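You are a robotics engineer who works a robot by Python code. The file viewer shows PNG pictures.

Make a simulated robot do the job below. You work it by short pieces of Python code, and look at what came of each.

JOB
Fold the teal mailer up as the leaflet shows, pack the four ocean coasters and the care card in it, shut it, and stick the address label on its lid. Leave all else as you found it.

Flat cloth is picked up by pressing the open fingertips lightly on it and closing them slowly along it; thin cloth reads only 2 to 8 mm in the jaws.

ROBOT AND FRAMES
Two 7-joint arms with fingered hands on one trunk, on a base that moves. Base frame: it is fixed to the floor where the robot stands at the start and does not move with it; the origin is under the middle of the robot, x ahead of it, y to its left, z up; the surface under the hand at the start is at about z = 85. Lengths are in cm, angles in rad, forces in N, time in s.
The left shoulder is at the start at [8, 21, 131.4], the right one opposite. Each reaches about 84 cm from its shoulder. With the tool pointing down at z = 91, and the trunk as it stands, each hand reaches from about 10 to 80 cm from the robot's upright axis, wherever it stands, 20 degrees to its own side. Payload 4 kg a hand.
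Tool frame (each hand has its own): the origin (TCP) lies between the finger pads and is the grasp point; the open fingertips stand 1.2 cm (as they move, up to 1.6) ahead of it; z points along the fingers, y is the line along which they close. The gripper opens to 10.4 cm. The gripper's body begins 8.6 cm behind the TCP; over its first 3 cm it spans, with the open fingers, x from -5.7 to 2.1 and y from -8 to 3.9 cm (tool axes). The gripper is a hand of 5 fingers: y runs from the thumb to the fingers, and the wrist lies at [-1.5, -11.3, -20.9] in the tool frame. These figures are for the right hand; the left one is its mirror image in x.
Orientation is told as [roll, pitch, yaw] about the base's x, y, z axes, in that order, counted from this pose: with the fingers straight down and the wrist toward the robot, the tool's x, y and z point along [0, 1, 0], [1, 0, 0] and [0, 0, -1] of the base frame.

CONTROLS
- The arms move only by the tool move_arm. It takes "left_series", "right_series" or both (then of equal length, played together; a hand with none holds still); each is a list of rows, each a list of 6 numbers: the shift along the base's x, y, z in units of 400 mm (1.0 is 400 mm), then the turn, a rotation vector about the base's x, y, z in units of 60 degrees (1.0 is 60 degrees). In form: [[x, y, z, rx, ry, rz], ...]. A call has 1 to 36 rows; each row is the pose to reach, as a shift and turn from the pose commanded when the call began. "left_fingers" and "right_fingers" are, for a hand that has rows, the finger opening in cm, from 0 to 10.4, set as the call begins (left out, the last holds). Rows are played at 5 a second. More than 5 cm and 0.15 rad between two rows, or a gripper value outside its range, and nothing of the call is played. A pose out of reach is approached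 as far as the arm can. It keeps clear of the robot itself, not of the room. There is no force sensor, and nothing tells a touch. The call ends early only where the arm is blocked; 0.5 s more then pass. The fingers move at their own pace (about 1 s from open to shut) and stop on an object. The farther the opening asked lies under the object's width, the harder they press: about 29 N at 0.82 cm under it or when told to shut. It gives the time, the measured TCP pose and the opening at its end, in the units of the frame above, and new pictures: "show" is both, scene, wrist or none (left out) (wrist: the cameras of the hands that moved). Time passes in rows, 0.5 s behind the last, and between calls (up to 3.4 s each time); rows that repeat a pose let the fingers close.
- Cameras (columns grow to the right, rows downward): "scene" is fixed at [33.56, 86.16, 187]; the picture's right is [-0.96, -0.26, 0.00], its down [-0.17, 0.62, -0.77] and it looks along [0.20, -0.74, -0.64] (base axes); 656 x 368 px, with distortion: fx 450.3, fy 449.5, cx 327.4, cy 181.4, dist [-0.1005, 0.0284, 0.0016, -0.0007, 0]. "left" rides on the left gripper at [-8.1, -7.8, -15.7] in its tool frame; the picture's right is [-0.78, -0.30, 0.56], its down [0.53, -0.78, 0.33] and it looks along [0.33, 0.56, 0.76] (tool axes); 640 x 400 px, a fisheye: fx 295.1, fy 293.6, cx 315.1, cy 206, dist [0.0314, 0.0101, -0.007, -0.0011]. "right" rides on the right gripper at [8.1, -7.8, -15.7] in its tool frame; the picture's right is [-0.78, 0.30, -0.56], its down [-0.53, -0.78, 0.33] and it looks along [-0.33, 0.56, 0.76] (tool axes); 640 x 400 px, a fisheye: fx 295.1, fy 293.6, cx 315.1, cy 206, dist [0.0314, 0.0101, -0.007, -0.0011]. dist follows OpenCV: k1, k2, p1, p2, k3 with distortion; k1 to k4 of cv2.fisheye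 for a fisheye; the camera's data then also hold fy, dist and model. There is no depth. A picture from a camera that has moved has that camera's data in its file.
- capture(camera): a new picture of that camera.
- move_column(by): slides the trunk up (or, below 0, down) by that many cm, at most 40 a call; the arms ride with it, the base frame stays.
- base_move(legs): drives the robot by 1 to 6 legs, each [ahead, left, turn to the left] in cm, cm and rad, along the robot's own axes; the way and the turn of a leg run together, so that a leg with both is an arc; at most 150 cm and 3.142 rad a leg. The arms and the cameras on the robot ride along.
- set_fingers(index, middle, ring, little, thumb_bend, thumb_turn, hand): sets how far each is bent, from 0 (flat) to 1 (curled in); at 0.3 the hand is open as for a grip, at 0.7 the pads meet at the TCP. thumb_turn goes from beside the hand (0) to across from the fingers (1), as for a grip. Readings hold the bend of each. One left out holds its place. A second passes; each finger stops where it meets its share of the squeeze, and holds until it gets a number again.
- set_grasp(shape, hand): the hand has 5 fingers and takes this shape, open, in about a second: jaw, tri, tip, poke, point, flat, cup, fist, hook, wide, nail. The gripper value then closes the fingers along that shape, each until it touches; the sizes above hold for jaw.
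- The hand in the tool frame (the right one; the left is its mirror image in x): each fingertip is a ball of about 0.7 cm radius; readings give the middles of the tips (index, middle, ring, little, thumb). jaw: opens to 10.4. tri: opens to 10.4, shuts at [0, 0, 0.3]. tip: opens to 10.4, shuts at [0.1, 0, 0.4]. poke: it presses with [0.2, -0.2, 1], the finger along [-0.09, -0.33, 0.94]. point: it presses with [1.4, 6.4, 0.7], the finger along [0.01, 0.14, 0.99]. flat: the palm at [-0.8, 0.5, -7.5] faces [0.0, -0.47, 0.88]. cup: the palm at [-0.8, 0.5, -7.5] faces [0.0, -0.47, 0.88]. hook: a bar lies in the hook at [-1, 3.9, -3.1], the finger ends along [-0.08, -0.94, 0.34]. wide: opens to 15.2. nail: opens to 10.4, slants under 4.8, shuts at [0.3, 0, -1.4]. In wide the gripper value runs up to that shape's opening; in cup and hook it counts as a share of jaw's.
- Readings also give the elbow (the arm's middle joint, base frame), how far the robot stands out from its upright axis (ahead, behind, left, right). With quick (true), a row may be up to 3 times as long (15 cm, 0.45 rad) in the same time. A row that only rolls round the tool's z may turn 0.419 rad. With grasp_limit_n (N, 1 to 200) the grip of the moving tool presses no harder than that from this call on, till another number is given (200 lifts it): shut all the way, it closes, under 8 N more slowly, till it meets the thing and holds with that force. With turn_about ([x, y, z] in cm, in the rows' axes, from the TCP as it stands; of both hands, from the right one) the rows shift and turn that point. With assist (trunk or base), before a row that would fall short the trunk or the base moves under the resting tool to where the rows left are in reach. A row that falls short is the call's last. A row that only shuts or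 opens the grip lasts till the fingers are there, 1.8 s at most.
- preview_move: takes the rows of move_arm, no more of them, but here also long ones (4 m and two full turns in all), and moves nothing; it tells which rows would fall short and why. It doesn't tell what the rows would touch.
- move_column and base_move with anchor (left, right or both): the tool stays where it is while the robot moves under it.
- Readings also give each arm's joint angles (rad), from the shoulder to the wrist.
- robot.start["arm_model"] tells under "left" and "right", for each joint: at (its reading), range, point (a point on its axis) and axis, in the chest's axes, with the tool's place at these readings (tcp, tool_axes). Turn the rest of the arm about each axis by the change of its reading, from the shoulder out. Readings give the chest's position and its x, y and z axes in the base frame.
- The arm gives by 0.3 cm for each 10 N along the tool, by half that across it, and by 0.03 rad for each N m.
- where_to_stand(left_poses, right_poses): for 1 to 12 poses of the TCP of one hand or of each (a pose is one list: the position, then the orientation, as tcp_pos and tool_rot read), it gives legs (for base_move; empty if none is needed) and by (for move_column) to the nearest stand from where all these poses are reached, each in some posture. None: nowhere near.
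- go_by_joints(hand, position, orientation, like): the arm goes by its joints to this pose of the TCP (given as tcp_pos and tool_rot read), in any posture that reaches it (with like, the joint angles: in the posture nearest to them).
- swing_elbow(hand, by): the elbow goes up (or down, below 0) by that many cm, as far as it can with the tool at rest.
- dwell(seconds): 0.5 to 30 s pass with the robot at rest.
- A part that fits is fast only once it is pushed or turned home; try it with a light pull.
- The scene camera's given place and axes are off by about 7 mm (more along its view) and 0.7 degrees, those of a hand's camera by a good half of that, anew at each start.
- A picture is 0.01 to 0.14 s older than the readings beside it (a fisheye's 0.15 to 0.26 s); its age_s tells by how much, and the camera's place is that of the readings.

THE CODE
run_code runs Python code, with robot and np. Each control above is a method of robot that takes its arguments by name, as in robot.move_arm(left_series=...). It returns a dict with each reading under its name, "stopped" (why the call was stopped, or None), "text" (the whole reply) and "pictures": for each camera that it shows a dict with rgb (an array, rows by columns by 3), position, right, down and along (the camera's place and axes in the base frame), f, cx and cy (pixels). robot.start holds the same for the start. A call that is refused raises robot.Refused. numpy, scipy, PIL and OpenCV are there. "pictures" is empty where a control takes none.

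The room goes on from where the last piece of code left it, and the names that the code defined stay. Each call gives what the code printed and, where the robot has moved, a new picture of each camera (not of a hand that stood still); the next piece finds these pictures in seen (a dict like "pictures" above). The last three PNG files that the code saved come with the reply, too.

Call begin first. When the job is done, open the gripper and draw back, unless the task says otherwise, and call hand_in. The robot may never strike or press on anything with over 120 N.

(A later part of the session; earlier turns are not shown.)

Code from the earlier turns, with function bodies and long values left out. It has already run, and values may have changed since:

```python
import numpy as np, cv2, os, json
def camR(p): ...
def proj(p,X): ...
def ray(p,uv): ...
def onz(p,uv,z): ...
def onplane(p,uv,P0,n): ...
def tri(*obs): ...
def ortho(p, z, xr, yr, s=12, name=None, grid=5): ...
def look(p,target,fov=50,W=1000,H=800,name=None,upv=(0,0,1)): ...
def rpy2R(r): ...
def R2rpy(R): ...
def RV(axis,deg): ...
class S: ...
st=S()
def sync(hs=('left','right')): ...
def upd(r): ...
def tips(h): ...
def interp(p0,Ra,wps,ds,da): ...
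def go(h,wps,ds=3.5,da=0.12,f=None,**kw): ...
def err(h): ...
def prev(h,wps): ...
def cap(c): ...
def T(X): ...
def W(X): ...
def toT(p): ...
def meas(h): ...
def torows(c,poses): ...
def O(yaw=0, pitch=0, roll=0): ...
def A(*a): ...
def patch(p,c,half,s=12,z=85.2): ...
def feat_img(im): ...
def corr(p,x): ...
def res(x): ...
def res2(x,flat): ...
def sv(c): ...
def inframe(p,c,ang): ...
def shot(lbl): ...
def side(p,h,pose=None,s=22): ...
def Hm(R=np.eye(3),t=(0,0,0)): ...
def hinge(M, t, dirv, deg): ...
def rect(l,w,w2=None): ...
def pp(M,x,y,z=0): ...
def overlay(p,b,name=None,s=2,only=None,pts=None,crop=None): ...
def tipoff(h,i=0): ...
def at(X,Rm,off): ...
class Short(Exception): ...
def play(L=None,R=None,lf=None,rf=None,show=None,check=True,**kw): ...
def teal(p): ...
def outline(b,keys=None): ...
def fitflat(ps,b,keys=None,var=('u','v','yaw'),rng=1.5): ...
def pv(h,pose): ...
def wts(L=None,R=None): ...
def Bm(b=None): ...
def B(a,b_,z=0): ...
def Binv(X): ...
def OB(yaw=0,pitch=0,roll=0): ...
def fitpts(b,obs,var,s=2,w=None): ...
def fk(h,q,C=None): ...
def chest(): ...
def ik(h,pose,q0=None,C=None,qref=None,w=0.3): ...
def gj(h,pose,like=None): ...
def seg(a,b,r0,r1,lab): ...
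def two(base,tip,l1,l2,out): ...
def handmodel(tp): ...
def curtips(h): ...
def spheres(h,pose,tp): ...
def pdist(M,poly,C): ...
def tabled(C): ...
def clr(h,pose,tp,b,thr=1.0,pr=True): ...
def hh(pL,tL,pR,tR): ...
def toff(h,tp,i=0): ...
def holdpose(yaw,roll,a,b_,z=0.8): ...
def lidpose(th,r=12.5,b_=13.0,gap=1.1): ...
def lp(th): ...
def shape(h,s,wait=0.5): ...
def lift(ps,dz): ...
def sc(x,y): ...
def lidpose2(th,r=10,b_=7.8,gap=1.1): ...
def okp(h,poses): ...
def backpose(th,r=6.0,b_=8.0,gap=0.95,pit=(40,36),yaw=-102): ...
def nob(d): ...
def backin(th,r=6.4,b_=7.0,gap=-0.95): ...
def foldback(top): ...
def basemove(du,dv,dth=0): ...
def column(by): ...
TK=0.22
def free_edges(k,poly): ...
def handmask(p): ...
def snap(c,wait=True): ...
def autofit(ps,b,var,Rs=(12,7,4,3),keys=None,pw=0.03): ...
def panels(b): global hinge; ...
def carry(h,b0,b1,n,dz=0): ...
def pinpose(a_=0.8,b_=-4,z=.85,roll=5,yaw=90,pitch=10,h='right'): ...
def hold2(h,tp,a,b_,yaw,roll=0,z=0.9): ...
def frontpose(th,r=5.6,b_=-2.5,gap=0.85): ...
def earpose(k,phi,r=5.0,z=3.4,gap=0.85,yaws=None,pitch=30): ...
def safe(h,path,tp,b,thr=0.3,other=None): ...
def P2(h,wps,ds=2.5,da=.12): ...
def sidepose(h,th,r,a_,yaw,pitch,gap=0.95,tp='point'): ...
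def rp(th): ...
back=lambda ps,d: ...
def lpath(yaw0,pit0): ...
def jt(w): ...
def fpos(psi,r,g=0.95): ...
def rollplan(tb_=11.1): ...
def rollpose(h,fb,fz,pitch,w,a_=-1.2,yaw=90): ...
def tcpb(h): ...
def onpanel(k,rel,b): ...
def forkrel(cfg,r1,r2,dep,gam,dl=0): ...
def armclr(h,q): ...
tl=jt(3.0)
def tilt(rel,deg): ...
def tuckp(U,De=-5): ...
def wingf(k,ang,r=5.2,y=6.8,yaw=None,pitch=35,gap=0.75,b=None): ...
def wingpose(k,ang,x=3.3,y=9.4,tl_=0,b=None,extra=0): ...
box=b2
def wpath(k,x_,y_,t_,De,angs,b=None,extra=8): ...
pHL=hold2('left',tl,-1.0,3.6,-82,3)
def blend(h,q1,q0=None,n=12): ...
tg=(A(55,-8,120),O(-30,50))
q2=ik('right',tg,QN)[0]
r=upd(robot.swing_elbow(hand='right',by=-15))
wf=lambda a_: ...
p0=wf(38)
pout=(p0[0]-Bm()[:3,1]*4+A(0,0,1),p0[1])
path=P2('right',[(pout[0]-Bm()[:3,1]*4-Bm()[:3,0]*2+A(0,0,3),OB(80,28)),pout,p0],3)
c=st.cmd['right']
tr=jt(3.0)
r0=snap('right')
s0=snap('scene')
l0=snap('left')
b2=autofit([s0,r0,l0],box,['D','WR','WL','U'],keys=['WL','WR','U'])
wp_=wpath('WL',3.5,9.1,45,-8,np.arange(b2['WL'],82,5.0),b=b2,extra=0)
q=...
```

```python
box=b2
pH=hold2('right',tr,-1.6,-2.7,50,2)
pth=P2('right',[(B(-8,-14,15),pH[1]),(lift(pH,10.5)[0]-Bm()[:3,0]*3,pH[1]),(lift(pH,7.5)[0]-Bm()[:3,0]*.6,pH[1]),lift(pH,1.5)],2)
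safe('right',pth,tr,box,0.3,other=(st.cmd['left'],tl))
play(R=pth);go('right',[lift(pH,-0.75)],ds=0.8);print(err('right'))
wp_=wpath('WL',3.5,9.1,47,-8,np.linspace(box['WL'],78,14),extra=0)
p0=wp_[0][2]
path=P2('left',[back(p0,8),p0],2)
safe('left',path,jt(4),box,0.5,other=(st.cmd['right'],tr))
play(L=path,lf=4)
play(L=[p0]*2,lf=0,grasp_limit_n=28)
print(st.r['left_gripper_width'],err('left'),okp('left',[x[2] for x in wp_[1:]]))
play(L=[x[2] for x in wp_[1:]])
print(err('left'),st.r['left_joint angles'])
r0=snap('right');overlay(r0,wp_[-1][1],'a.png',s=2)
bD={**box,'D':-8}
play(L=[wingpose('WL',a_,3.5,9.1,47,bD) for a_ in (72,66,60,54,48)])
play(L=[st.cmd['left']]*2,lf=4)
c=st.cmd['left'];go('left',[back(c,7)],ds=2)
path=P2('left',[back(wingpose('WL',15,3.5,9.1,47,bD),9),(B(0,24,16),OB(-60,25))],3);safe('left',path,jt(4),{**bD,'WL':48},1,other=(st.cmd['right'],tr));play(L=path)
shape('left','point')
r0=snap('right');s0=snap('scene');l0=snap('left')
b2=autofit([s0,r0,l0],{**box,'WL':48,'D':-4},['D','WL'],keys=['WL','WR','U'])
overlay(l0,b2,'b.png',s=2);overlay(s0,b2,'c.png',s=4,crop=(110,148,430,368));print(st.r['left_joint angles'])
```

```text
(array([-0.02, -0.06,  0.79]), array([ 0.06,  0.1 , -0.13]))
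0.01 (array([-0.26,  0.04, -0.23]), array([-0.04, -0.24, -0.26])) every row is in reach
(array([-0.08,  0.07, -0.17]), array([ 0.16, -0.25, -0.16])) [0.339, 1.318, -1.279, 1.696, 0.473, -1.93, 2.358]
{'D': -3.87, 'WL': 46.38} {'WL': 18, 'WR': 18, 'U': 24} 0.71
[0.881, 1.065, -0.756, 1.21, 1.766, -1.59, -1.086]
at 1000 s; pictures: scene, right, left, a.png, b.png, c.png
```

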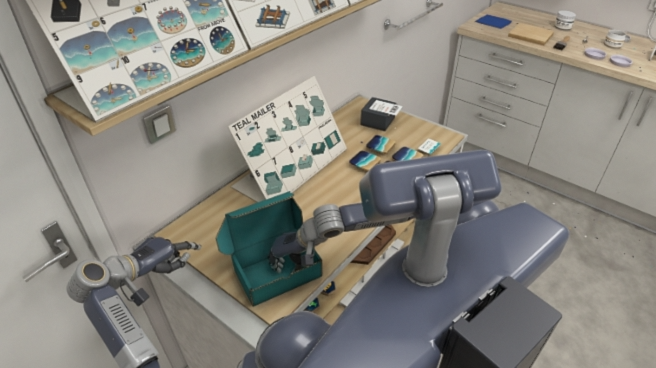

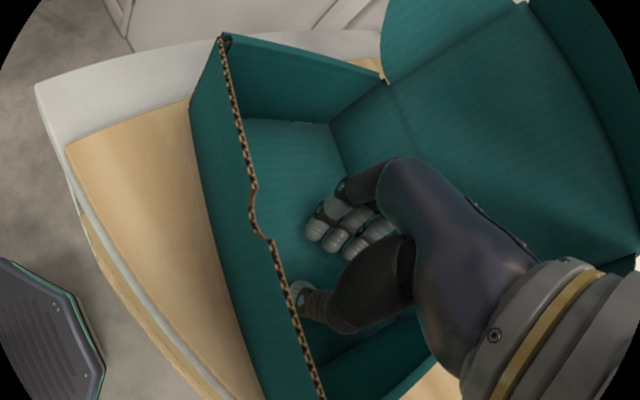

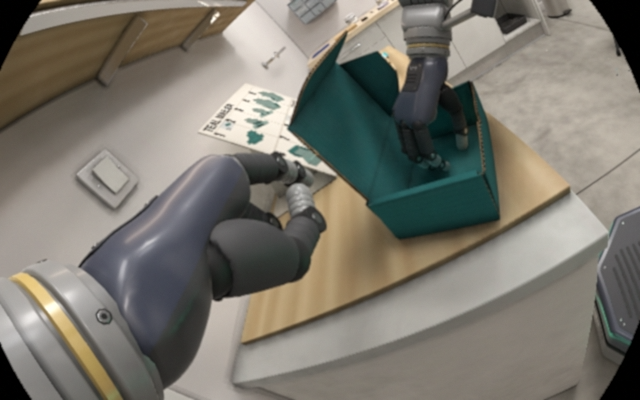

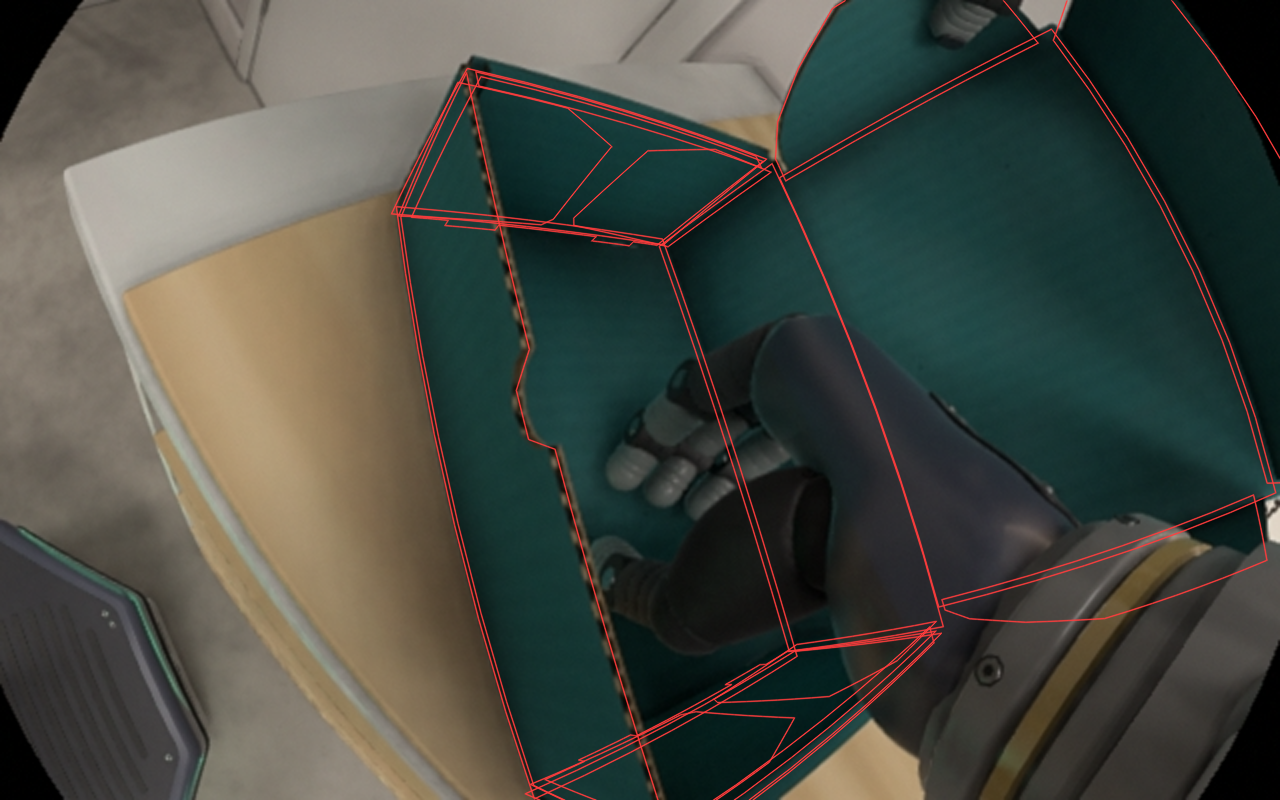

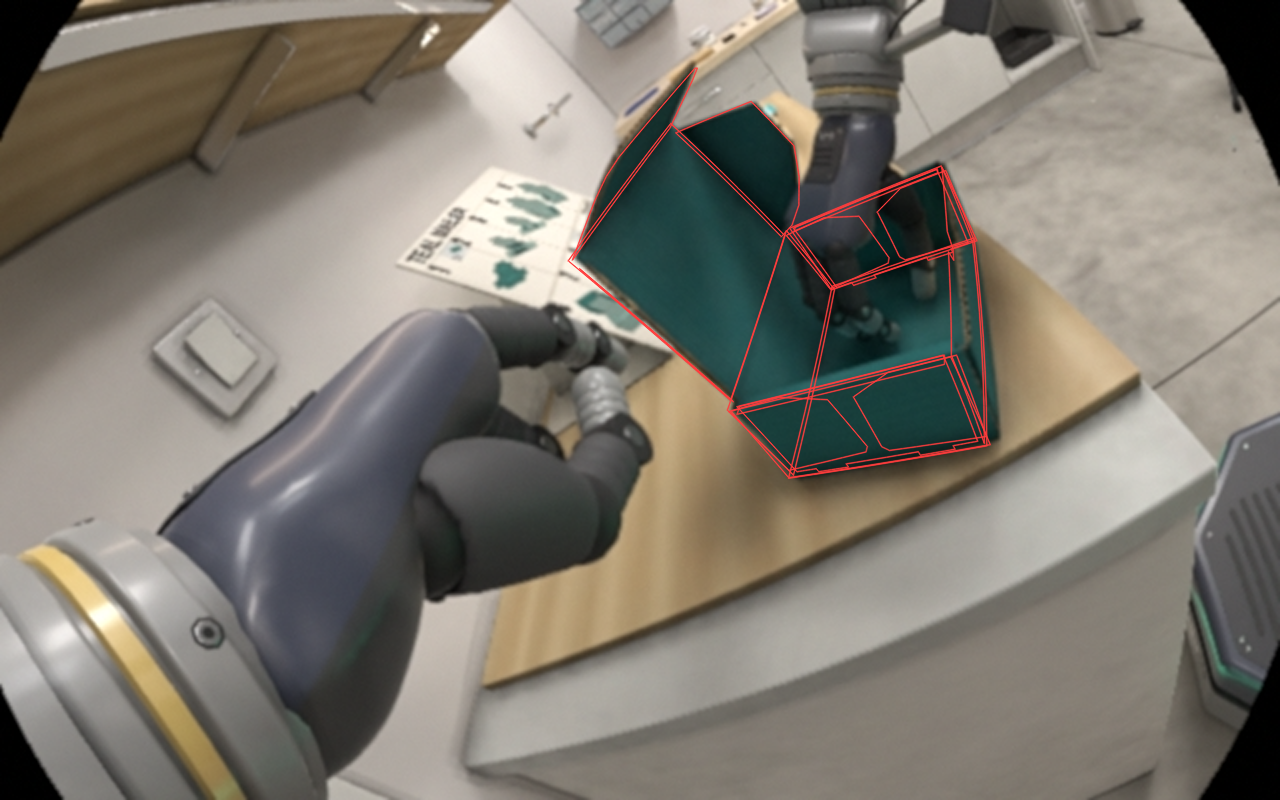

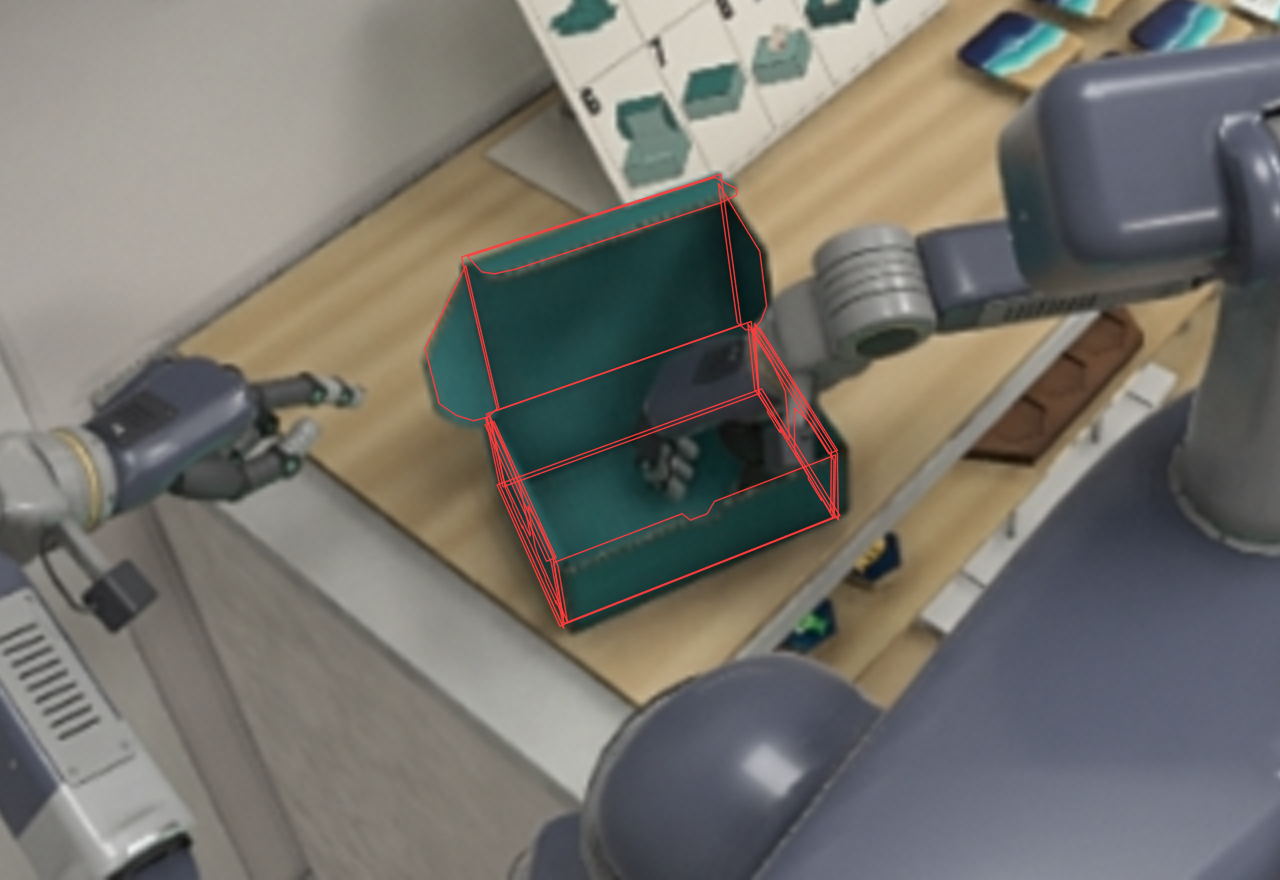

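```python
def sc2(x,y): return (220+x/2,296+y/2)
Pn=panels(b2);print(np.round(Pn['L'][1],2).tolist(),np.round(Pn['R'][1],2).tolist(),np.round(Pn['F'][1],2).tolist())
def corner(k,a_sign,top,b=None):
    M,poly=panels(b or box)[k]
    c_=[(q,Binv(pp(M,*q))) for q in poly];c_=[x for x in c_ if np.sign(x[1][0])==a_sign and (x[1][2]>3)==top];return (*c_[0][0],-TK)
ob=[(s0,'L',corner('L',-1,False),sc2(571,633)),(s0,'R',corner('R',-1,False),sc2(847,513)),(s0,'R',corner('R',-1,True),sc2(847,449)),
    (l0,'L',corner('L',-1,False),(998,440)),(l0,'L',corner('L',1,False),(800,477)),(l0,'R',corner('R',-1,True),(944,162))]
b3=fitpts(b2,ob,['u','v','yaw'])
b3=autofit([s0,r0,l0],b3,['D','WL','WR','U'],keys=['WL','WR','U'])
overlay(l0,b3,'b.png',s=2);overlay(r0,b3,'a.png',s=2);overlay(s0,b3,'c.png',s=4,crop=(110,148,430,368))
```

```text
[[0.0, -6.8], [7.14, -6.8], [7.14, 6.8], [0.0, 6.8]] [[0.0, -6.8], [7.14, -6.8], [7.14, 6.8], [0.0, 6.8]] [[0.0, -9.97], [7.09, -9.97], [7.09, -1.14], [6.05, -0.6], [6.05, 0.6], [7.09, 1.14], [7.09, 9.97], [0.0, 9.97]]
{'u': 58.02, 'v': 36.76, 'yaw': -24.31} [0.5 1.1 0.5 1.  2.2 1. ]
{'D': -2.27, 'WL': 42.32, 'WR': 100.05, 'U': 68.74} {'WL': 37, 'WR': 15, 'U': 19} 0.25
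at 1000 s; pictures: b.png, a.png, c.png
```

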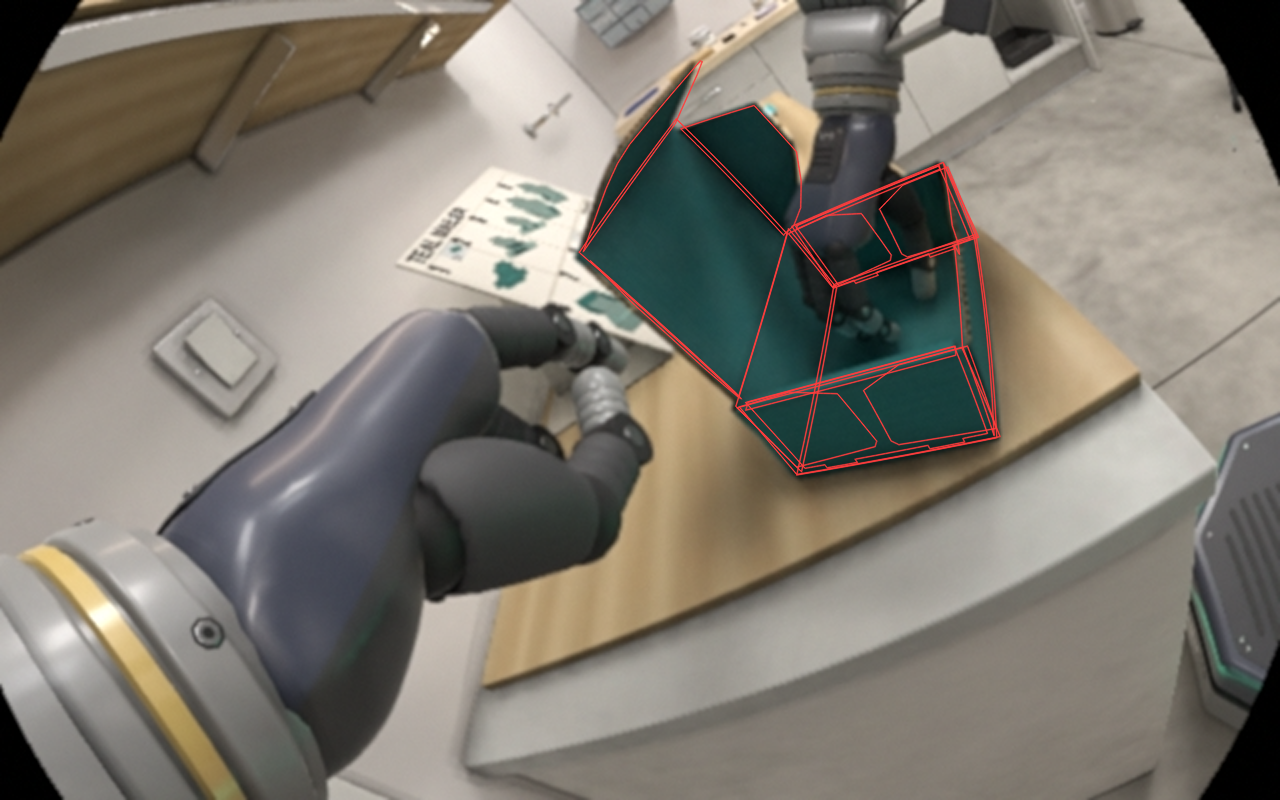

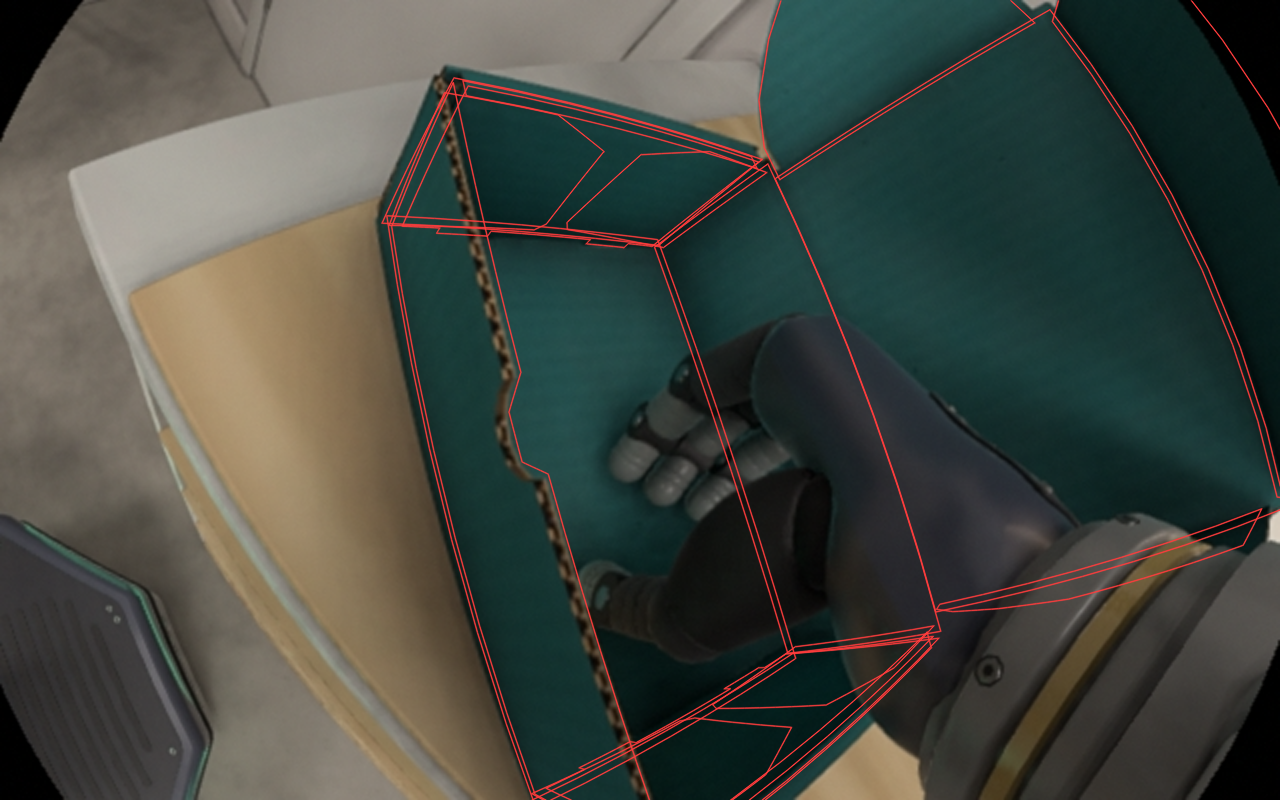

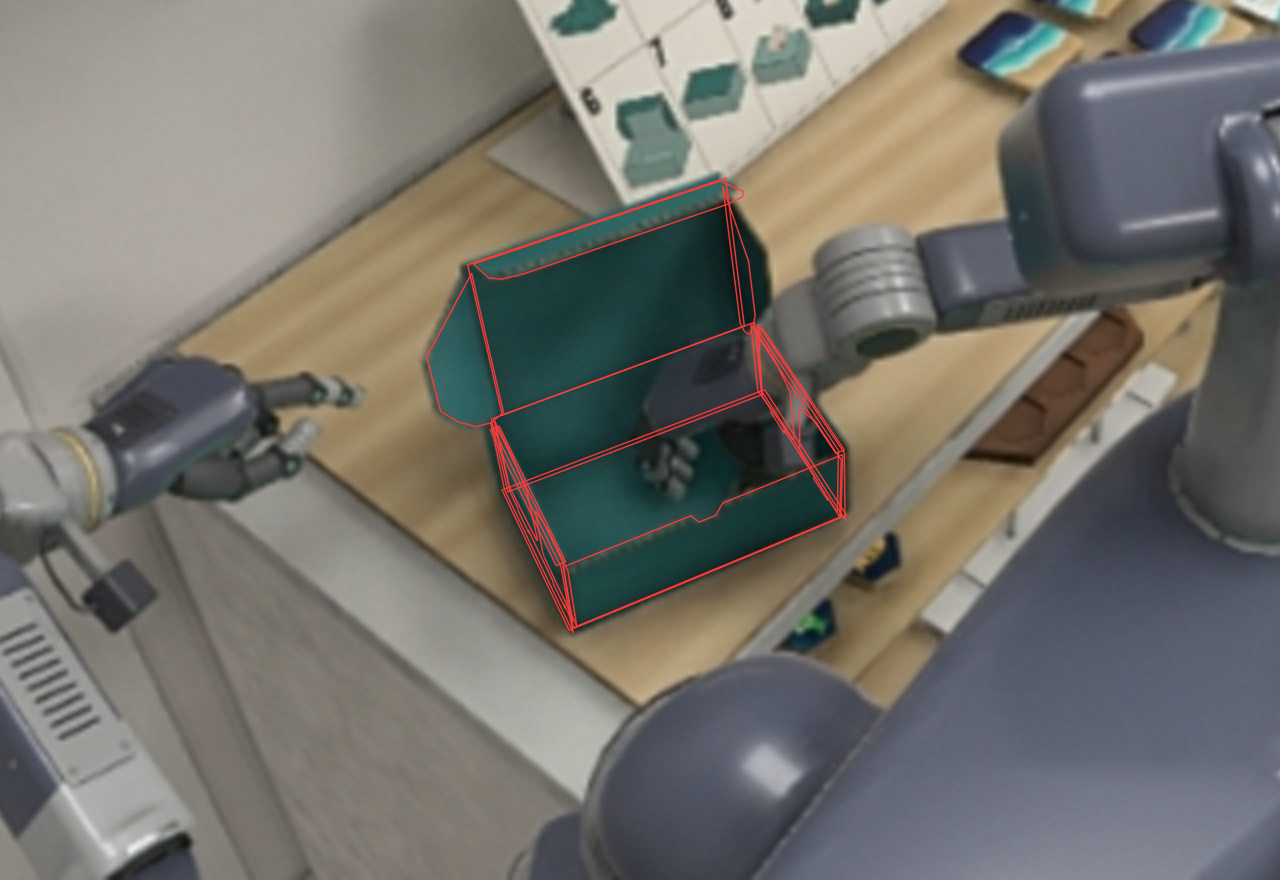

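```python
box=b3;box.update(WR=87,D=-3,WL=44)
wf=lambda a_:wingf('WL',a_,r=5.0,y=7.3,yaw=(90,72),pitch=25)
p0=wf(28);pout=(p0[0]+Bm()[:3,1]*3+A(0,0,1),p0[1])
path=P2('left',[pout,p0],2.5)
safe('left',path,'point',box,0.3)
print(okp('left',path+[wf(a_) for a_ in np.linspace(36,114,12)]))
play(L=path)
print([clr('left',wf(a_),'point',{**box,'WL':a_},0.6) for a_ in (60,90,117)],hh(wf(117),'point',st.cmd['right'],tr))
play(L=[wf(a_) for a_ in np.linspace(36,114,12)])
r0=snap('right');s0=snap('scene');l0=snap('left')
b2=autofit([s0,r0,l0],{**box,'WL':114,'D':0},['D','WL'],keys=['WL','U'])
overlay(r0,b2,'a.png',s=2)
play(L=[wf(a_) for a_ in (102,90,78,65)]);c=st.cmd['left'];go('left',[(c[0]+Bm()[:3,1]*4-Bm()[:3,0]*7+A(0,0,6),OB(-50,20))],ds=2)
r0=snap('right');s0=snap('scene');l0=snap('left')
b2=autofit([s0,r0,l0],{**box,'WL':83,'D':0},['D','WL'],keys=['WL','U'])
overlay(l0,b2,'b.png',s=2);overlay(s0,b2,'c.png',s=4,crop=(110,148,430,368))
```

```text
every row is in reach
[{'WL:index_tip': 0.0, 'WL:index': 0.3}, {'WL:index_tip': 0.0, 'WL:index': 0.4}, {'WL:index_tip': 0.0, 'WL:index': 0.5}] (8.6, 'index_tip', 'palm')
{'D': -0.78, 'WL': 117.98} {'U': 17, 'WL': 9} 0.22
{'D': -2.13, 'WL': 82.01} {'U': 21, 'WL': 17} 0.34
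at 1011 s; pictures: scene, left, a.png, b.png, c.png
```

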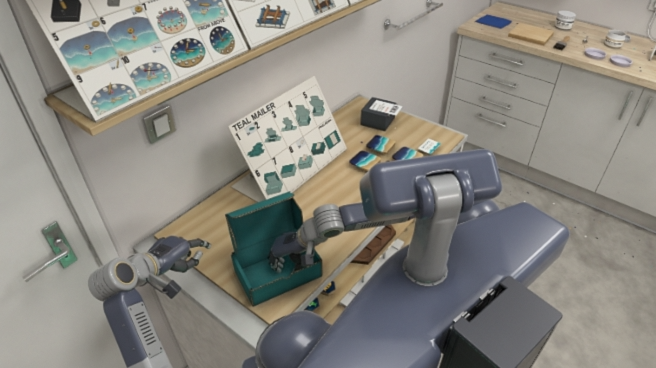

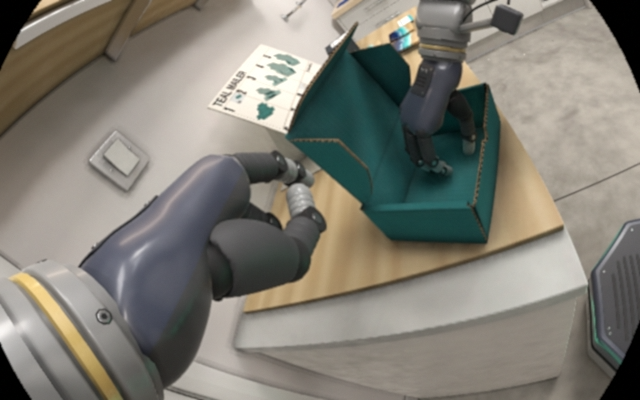

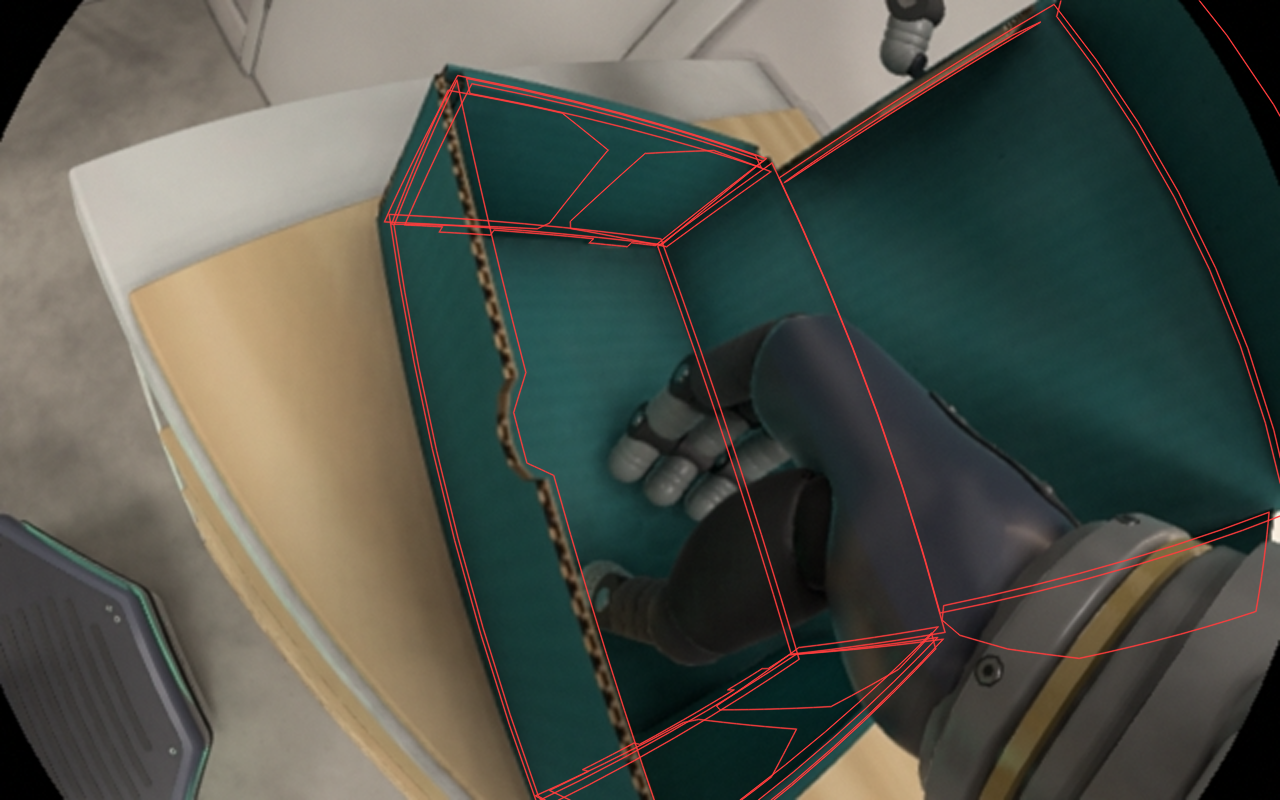

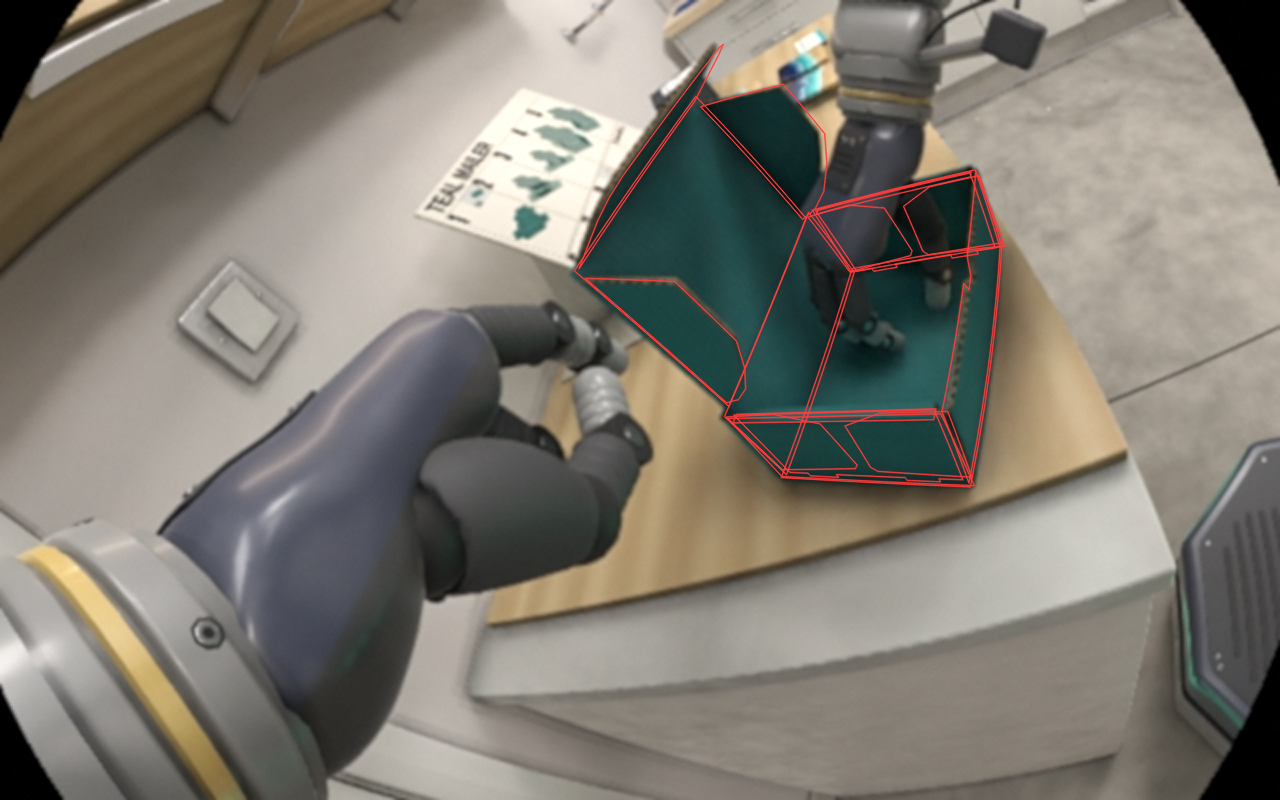

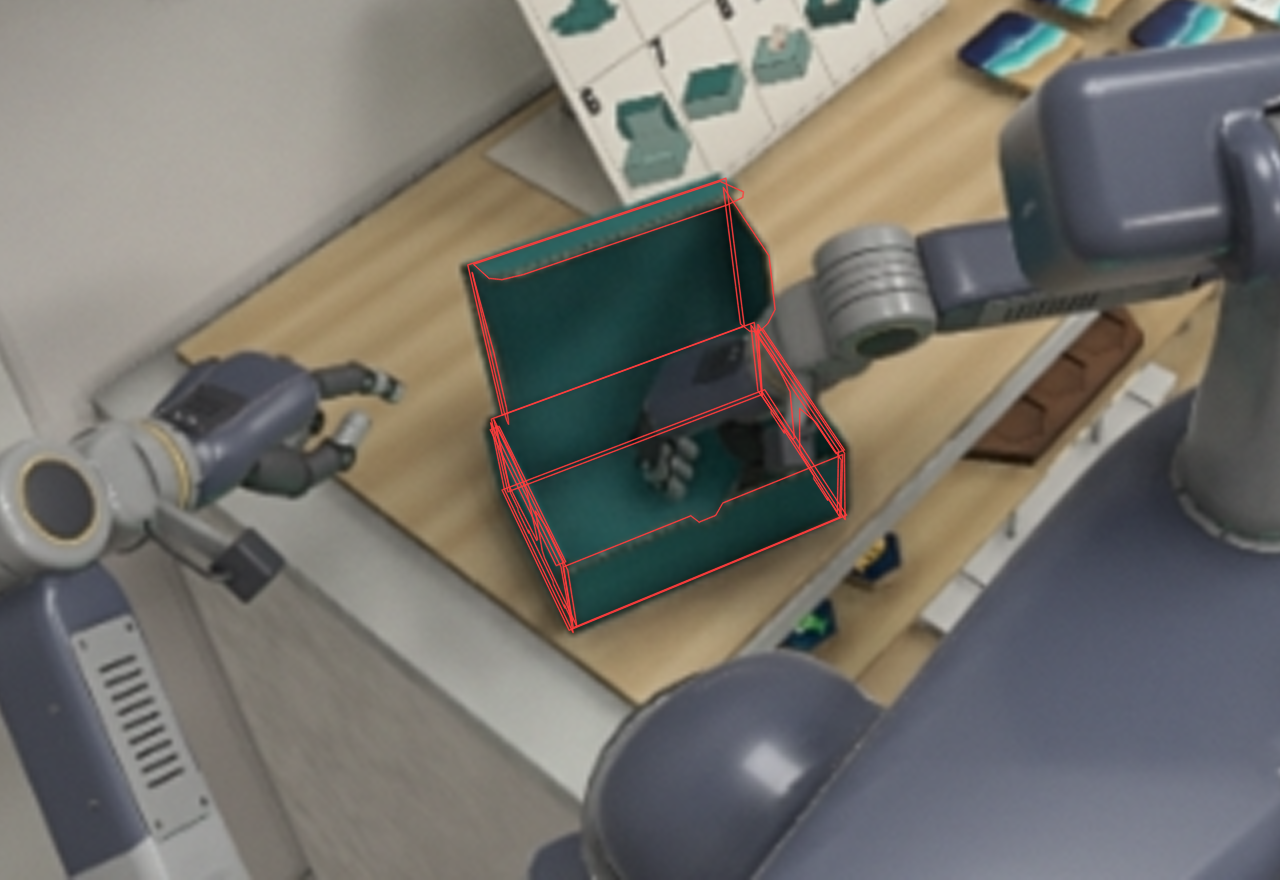

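```python
box.update(WL=83,D=-2.2,WR=88)
def lidin(D,y=9.5,b_=3.0,gap=0.78,yaw=-12):
    M=panels({**box,'D':D})['D'][0];X=pp(M,y,b_,gap)
    return at(X,OB(yaw,np.interp(D,[-50,0],[5,35])),toff('left','point'))
p0=lidin(0,gap=2.0)
path=P2('left',[(p0[0]-Bm()[:3,0]*10+Bm()[:3,1]*8+A(0,0,2),OB(-25,30)),(p0[0]-Bm()[:3,0]*8,p0[1]),p0],2.5)
safe('left',path,'point',box,0.5,other=(st.cmd['right'],tr))
Ds=np.linspace(-2,-50,10)
for D_ in Ds[::3]: print(D_,clr('left',lidin(D_),'point',{**box,'D':D_},1.2),hh(lidin(D_),'point',st.cmd['right'],tr))
print(okp('left',path+[lidin(D_) for D_ in Ds]))
```

```text
-2.0 {'D:index_tip': 0.0, 'D:index': 0.8, 'WL:little': -0.3, 'WL:ring': 0.7, 'U:index': 1.0} (2.0, 'cam', 'cam')
-18.0 {'D:index_tip': 0.0, 'D:index': 0.9, 'WL:little': -0.2, 'WL:ring': 0.8} (4.8, 'cam', 'cam')
-34.0 {'D:index_tip': 0.0, 'D:index': 1.1, 'WL:little': -0.1, 'WL:ring': 0.8} (7.0, 'cam', 'wrist')
-50.0 {'D:index_tip': 0.0, 'D:index': 1.2, 'WL:little': 0.0, 'WL:ring': 0.8} (8.2, 'cam', 'wrist')
every row is in reach
at 1011 s; pictures: scene
```

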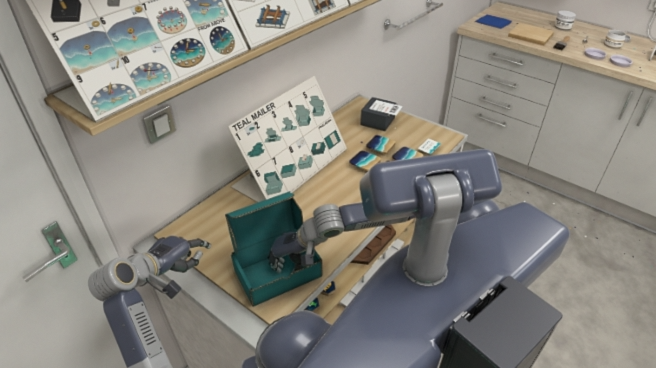

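```python
def lidin(D,y=9.5,b_=3.0,gap=0.78,yaw=-12,rl=0,p0_=35):
    M=panels({**box,'D':D})['D'][0];X=pp(M,y,b_,gap)
    o=OB(yaw,np.interp(D,[-50,0],[p0_-30,p0_]));fd=o@A(0,.6,.8)
    return at(X,RV(fd,rl)@o,toff('left','point'))
out=[]
for b_ in (2,3.5,5):
  for yw in (-25,-12,0):
    for rl in (-70,-45,-25):
      for p0_ in (35,50):
        m=9;hm=99
        for D_,g in ((0,8),(-2,.78),(-48,.78)):
            p_=lidin(D_,9.3,b_,g,yw,rl,p0_);c=clr('left',p_,'point',{**box,'D':D_},3)
            m=min([m]+[v for k,v in c.items() if k[:7]!='D:index']);hm=min(hm,hh(p_,'point',st.cmd['right'],tr)[0])
        out.append((min(m,hm/2.5),m,hm,b_,yw,rl,p0_))
out.sort(reverse=True)
for o_ in out[:6]: print(o_,okp('left',[lidin(D_,9.3,o_[3],.78,*o_[4:]) for D_ in (0,-25,-50)])[:80])
```

```text
(1.48, 1.6, 3.7, 5, 0, -45, 35) every row is in reach
(1.4, 1.6, 3.5, 3.5, -12, -70, 35) every row is in reach
(1.2, 1.5, 3.0, 3.5, 0, -25, 35) every row is in reach
(1.2, 1.2, 3.5, 2, -12, -25, 35) every row is in reach
(1.1199999999999999, 1.7, 2.8, 2, -12, -45, 35) every row is in reach
(1.0, 2.4, 2.5, 2, -12, -70, 35) every row is in reach
at 1011 s; pictures: scene
```

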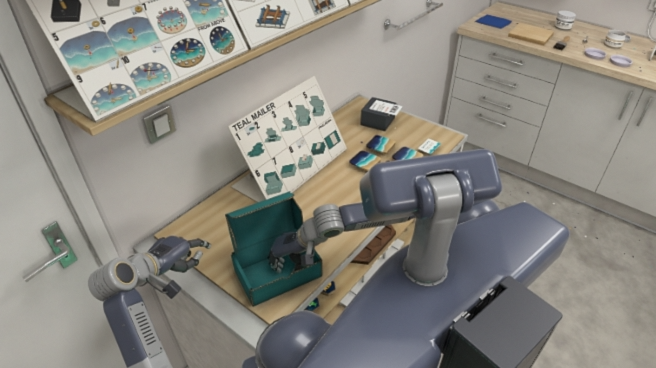

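```python
li=lambda D_,g=.78:lidin(D_,9.3,5,g,-4,-45,35)
p0=li(0,2.0);pf_=li(0,8.5)
via=[(pf_[0]+Bm()[:3,1]*9+A(0,0,1),pf_[1]),pf_]
path=P2('left',via+[p0],2.5)
safe('left',path,'point',box,0.5,other=(st.cmd['right'],tr))
play(L=path)
play(L=[li(D_) for D_ in np.linspace(-2,-52,12)])
play(L=P2('left',[li(-40,1.5),li(-30,5),(li(-30,9)[0]+Bm()[:3,1]*3,li(-30,9)[1]),(B(-3,17,20),OB(-40,15))],2.5))
r0=snap('right');s0=snap('scene');l0=snap('left')
b2=autofit([s0,r0,l0],{**box,'D':-38},['D'],keys=['WL','WR','U'],Rs=(16,10,5,3))
overlay(l0,b2,'b.png',s=2);overlay(s0,b2,'c.png',s=4,crop=(110,148,430,368))
```

```text
Traceback (most recent call last):
  File "code147", line 7, in <module>
    play(L=[li(D_) for D_ in np.linspace(-2,-52,12)])
    ~~~~^^^^^^^^^^^^^^^^^^^^^^^^^^^^^^^^^^^^^^^^^^^^^
  File "code23", line 13, in play
    if 'fall short' in t: raise Short(t)
                          ^^^^^^^^^^^^^^
Short: left hand would fall short: row 8, 9, 10, 11, 12 (row 8: joint 1, 2 at its end (1 is at the shoulder); short by 0.9 cm and 0.07 rad; another posture of the arm reaches the last pose; with assist the robot looks for a place from which the rows are in reach)
left fingertips at the last pose, as now bent (base frame): [[81.2, 4.3, 99.0], [76.2, 10.8, 103.4], [76.5, 12.4, 103.2], [76.7, 13.6, 103.0], [78.7, 6.1, 101.8]]
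at 1016 s; pictures: scene, left
```

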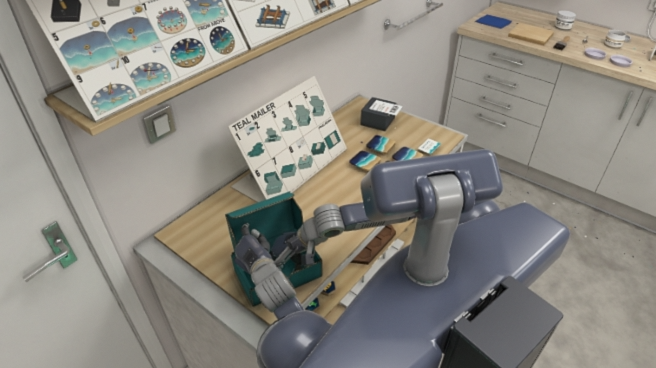

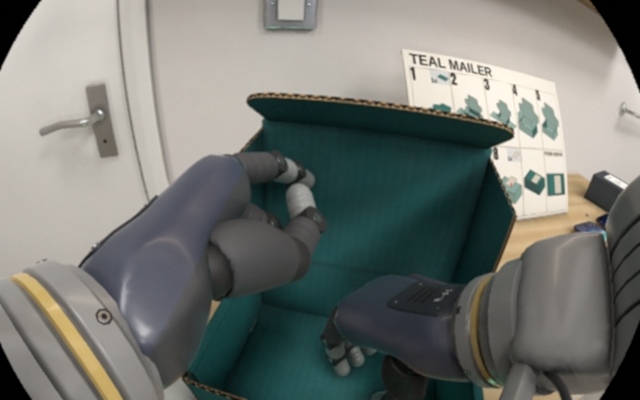

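```python
print(st.r['left_joint angles'],T(st.r['left_elbow']),chest() )
def li2(D_,g=.78,dp=0):
    p_=lidin(D_,9.3,5,g,-4,-45,35);o=lidin(0,9.3,5,g,-4,-45,35+dp*D_/50)[1]
    X=p_[0]+p_[1]@toff('left','point');return at(X,o,toff('left','point'))
for dp in (0,10,20):
    pp_=[li2(D_,.78,dp) for D_ in np.linspace(-2,-52,12)]
    print(dp,okp('left',pp_)[:150],{k:v for k,v in clr('left',pp_[-1],'point',{**box,'D':-52},1.2).items()},min(hh(p_,'point',st.cmd['right'],tr)[0] for p_ in pp_))
```

```text
[1.548, -0.415, -1.738, 2.122, -0.101, -0.935, 0.438] [17.89 55.81 90.82] [[  0.97   0.24   0.    10.23]
 [ -0.24   0.97  -0.    47.98]
 [ -0.     0.     1.   118.32]
 [  0.     0.     0.     1.  ]]
0 every row is in reach {'D:index_tip': 0.0, 'WL:middle': 0.7, 'WL:little': -0.1, 'WL:ring': 0.2, 'WL:palm': 0.4} 4.8
10 left hand would fall short: row 12 (row 12: joint 1, 2 at its end (1 is at the shoulder); short by 0.6 cm and 0.017 rad; another posture of the arm re {'D:index_tip': 0.0, 'WL:middle': 0.9, 'WL:little': 0.4, 'WL:ring': 0.6, 'WL:palm': 0.7} 5.2
20 left hand would fall short: row 9, 10, 11, 12 (row 9: joint 1, 2 at its end (1 is at the shoulder); short by 0.5 cm and 0.017 rad; another posture of  {'D:index_tip': 0.0, 'D:index': 1.2, 'WL:little': 0.7, 'WL:palm': 0.9, 'WL:ring': 0.8} 5.2
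at 1016 s; pictures: scene
```

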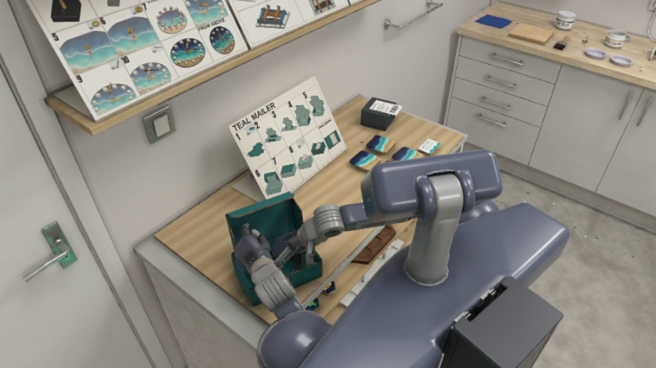

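```python
o_=lidin(0,9.3,5,.78,-4,-45,35)[1]
def li3(D_,g=.78,b_=None):
    M=panels({**box,'D':D_})['D'][0];return at(pp(M,9.3,np.interp(D_,[-52,-5],[3.8,5]) if b_ is None else b_,g),o_,toff('left','point'))
pp_=[li3(D_) for D_ in np.linspace(-2,-52,12)]
print(okp('left',pp_)[:150],clr('left',pp_[-1],'point',{**box,'D':-52},1.2),min(hh(p_,'point',st.cmd['right'],tr)[0] for p_ in pp_))
play(L=pp_)
play(L=P2('left',[li3(-40,1.5),li3(-25,2),li3(-5,2)],2.5))
print(st.r['left_joint angles'])
r0=snap('right');s0=snap('scene');l0=snap('left')
b2=autofit([s0,r0,l0],{**box,'D':-38},['D'],keys=['WL','WR','U'],Rs=(16,10,5,3))
overlay(l0,b2,'b.png',s=2);overlay(s0,b2,'c.png',s=4,crop=(110,148,430,368))
```

```text
every row is in reach {'D:index_tip': 0.0, 'WL:little': 0.7, 'WL:palm': 0.6, 'WL:ring': 0.8} 3.7
[1.559, -0.56, -1.667, 2.091, -0.079, -0.913, 0.264]
{'D': -27.15} {'WR': 29, 'U': 45} 0.66
at 1022 s; pictures: scene, left, b.png, c.png
```

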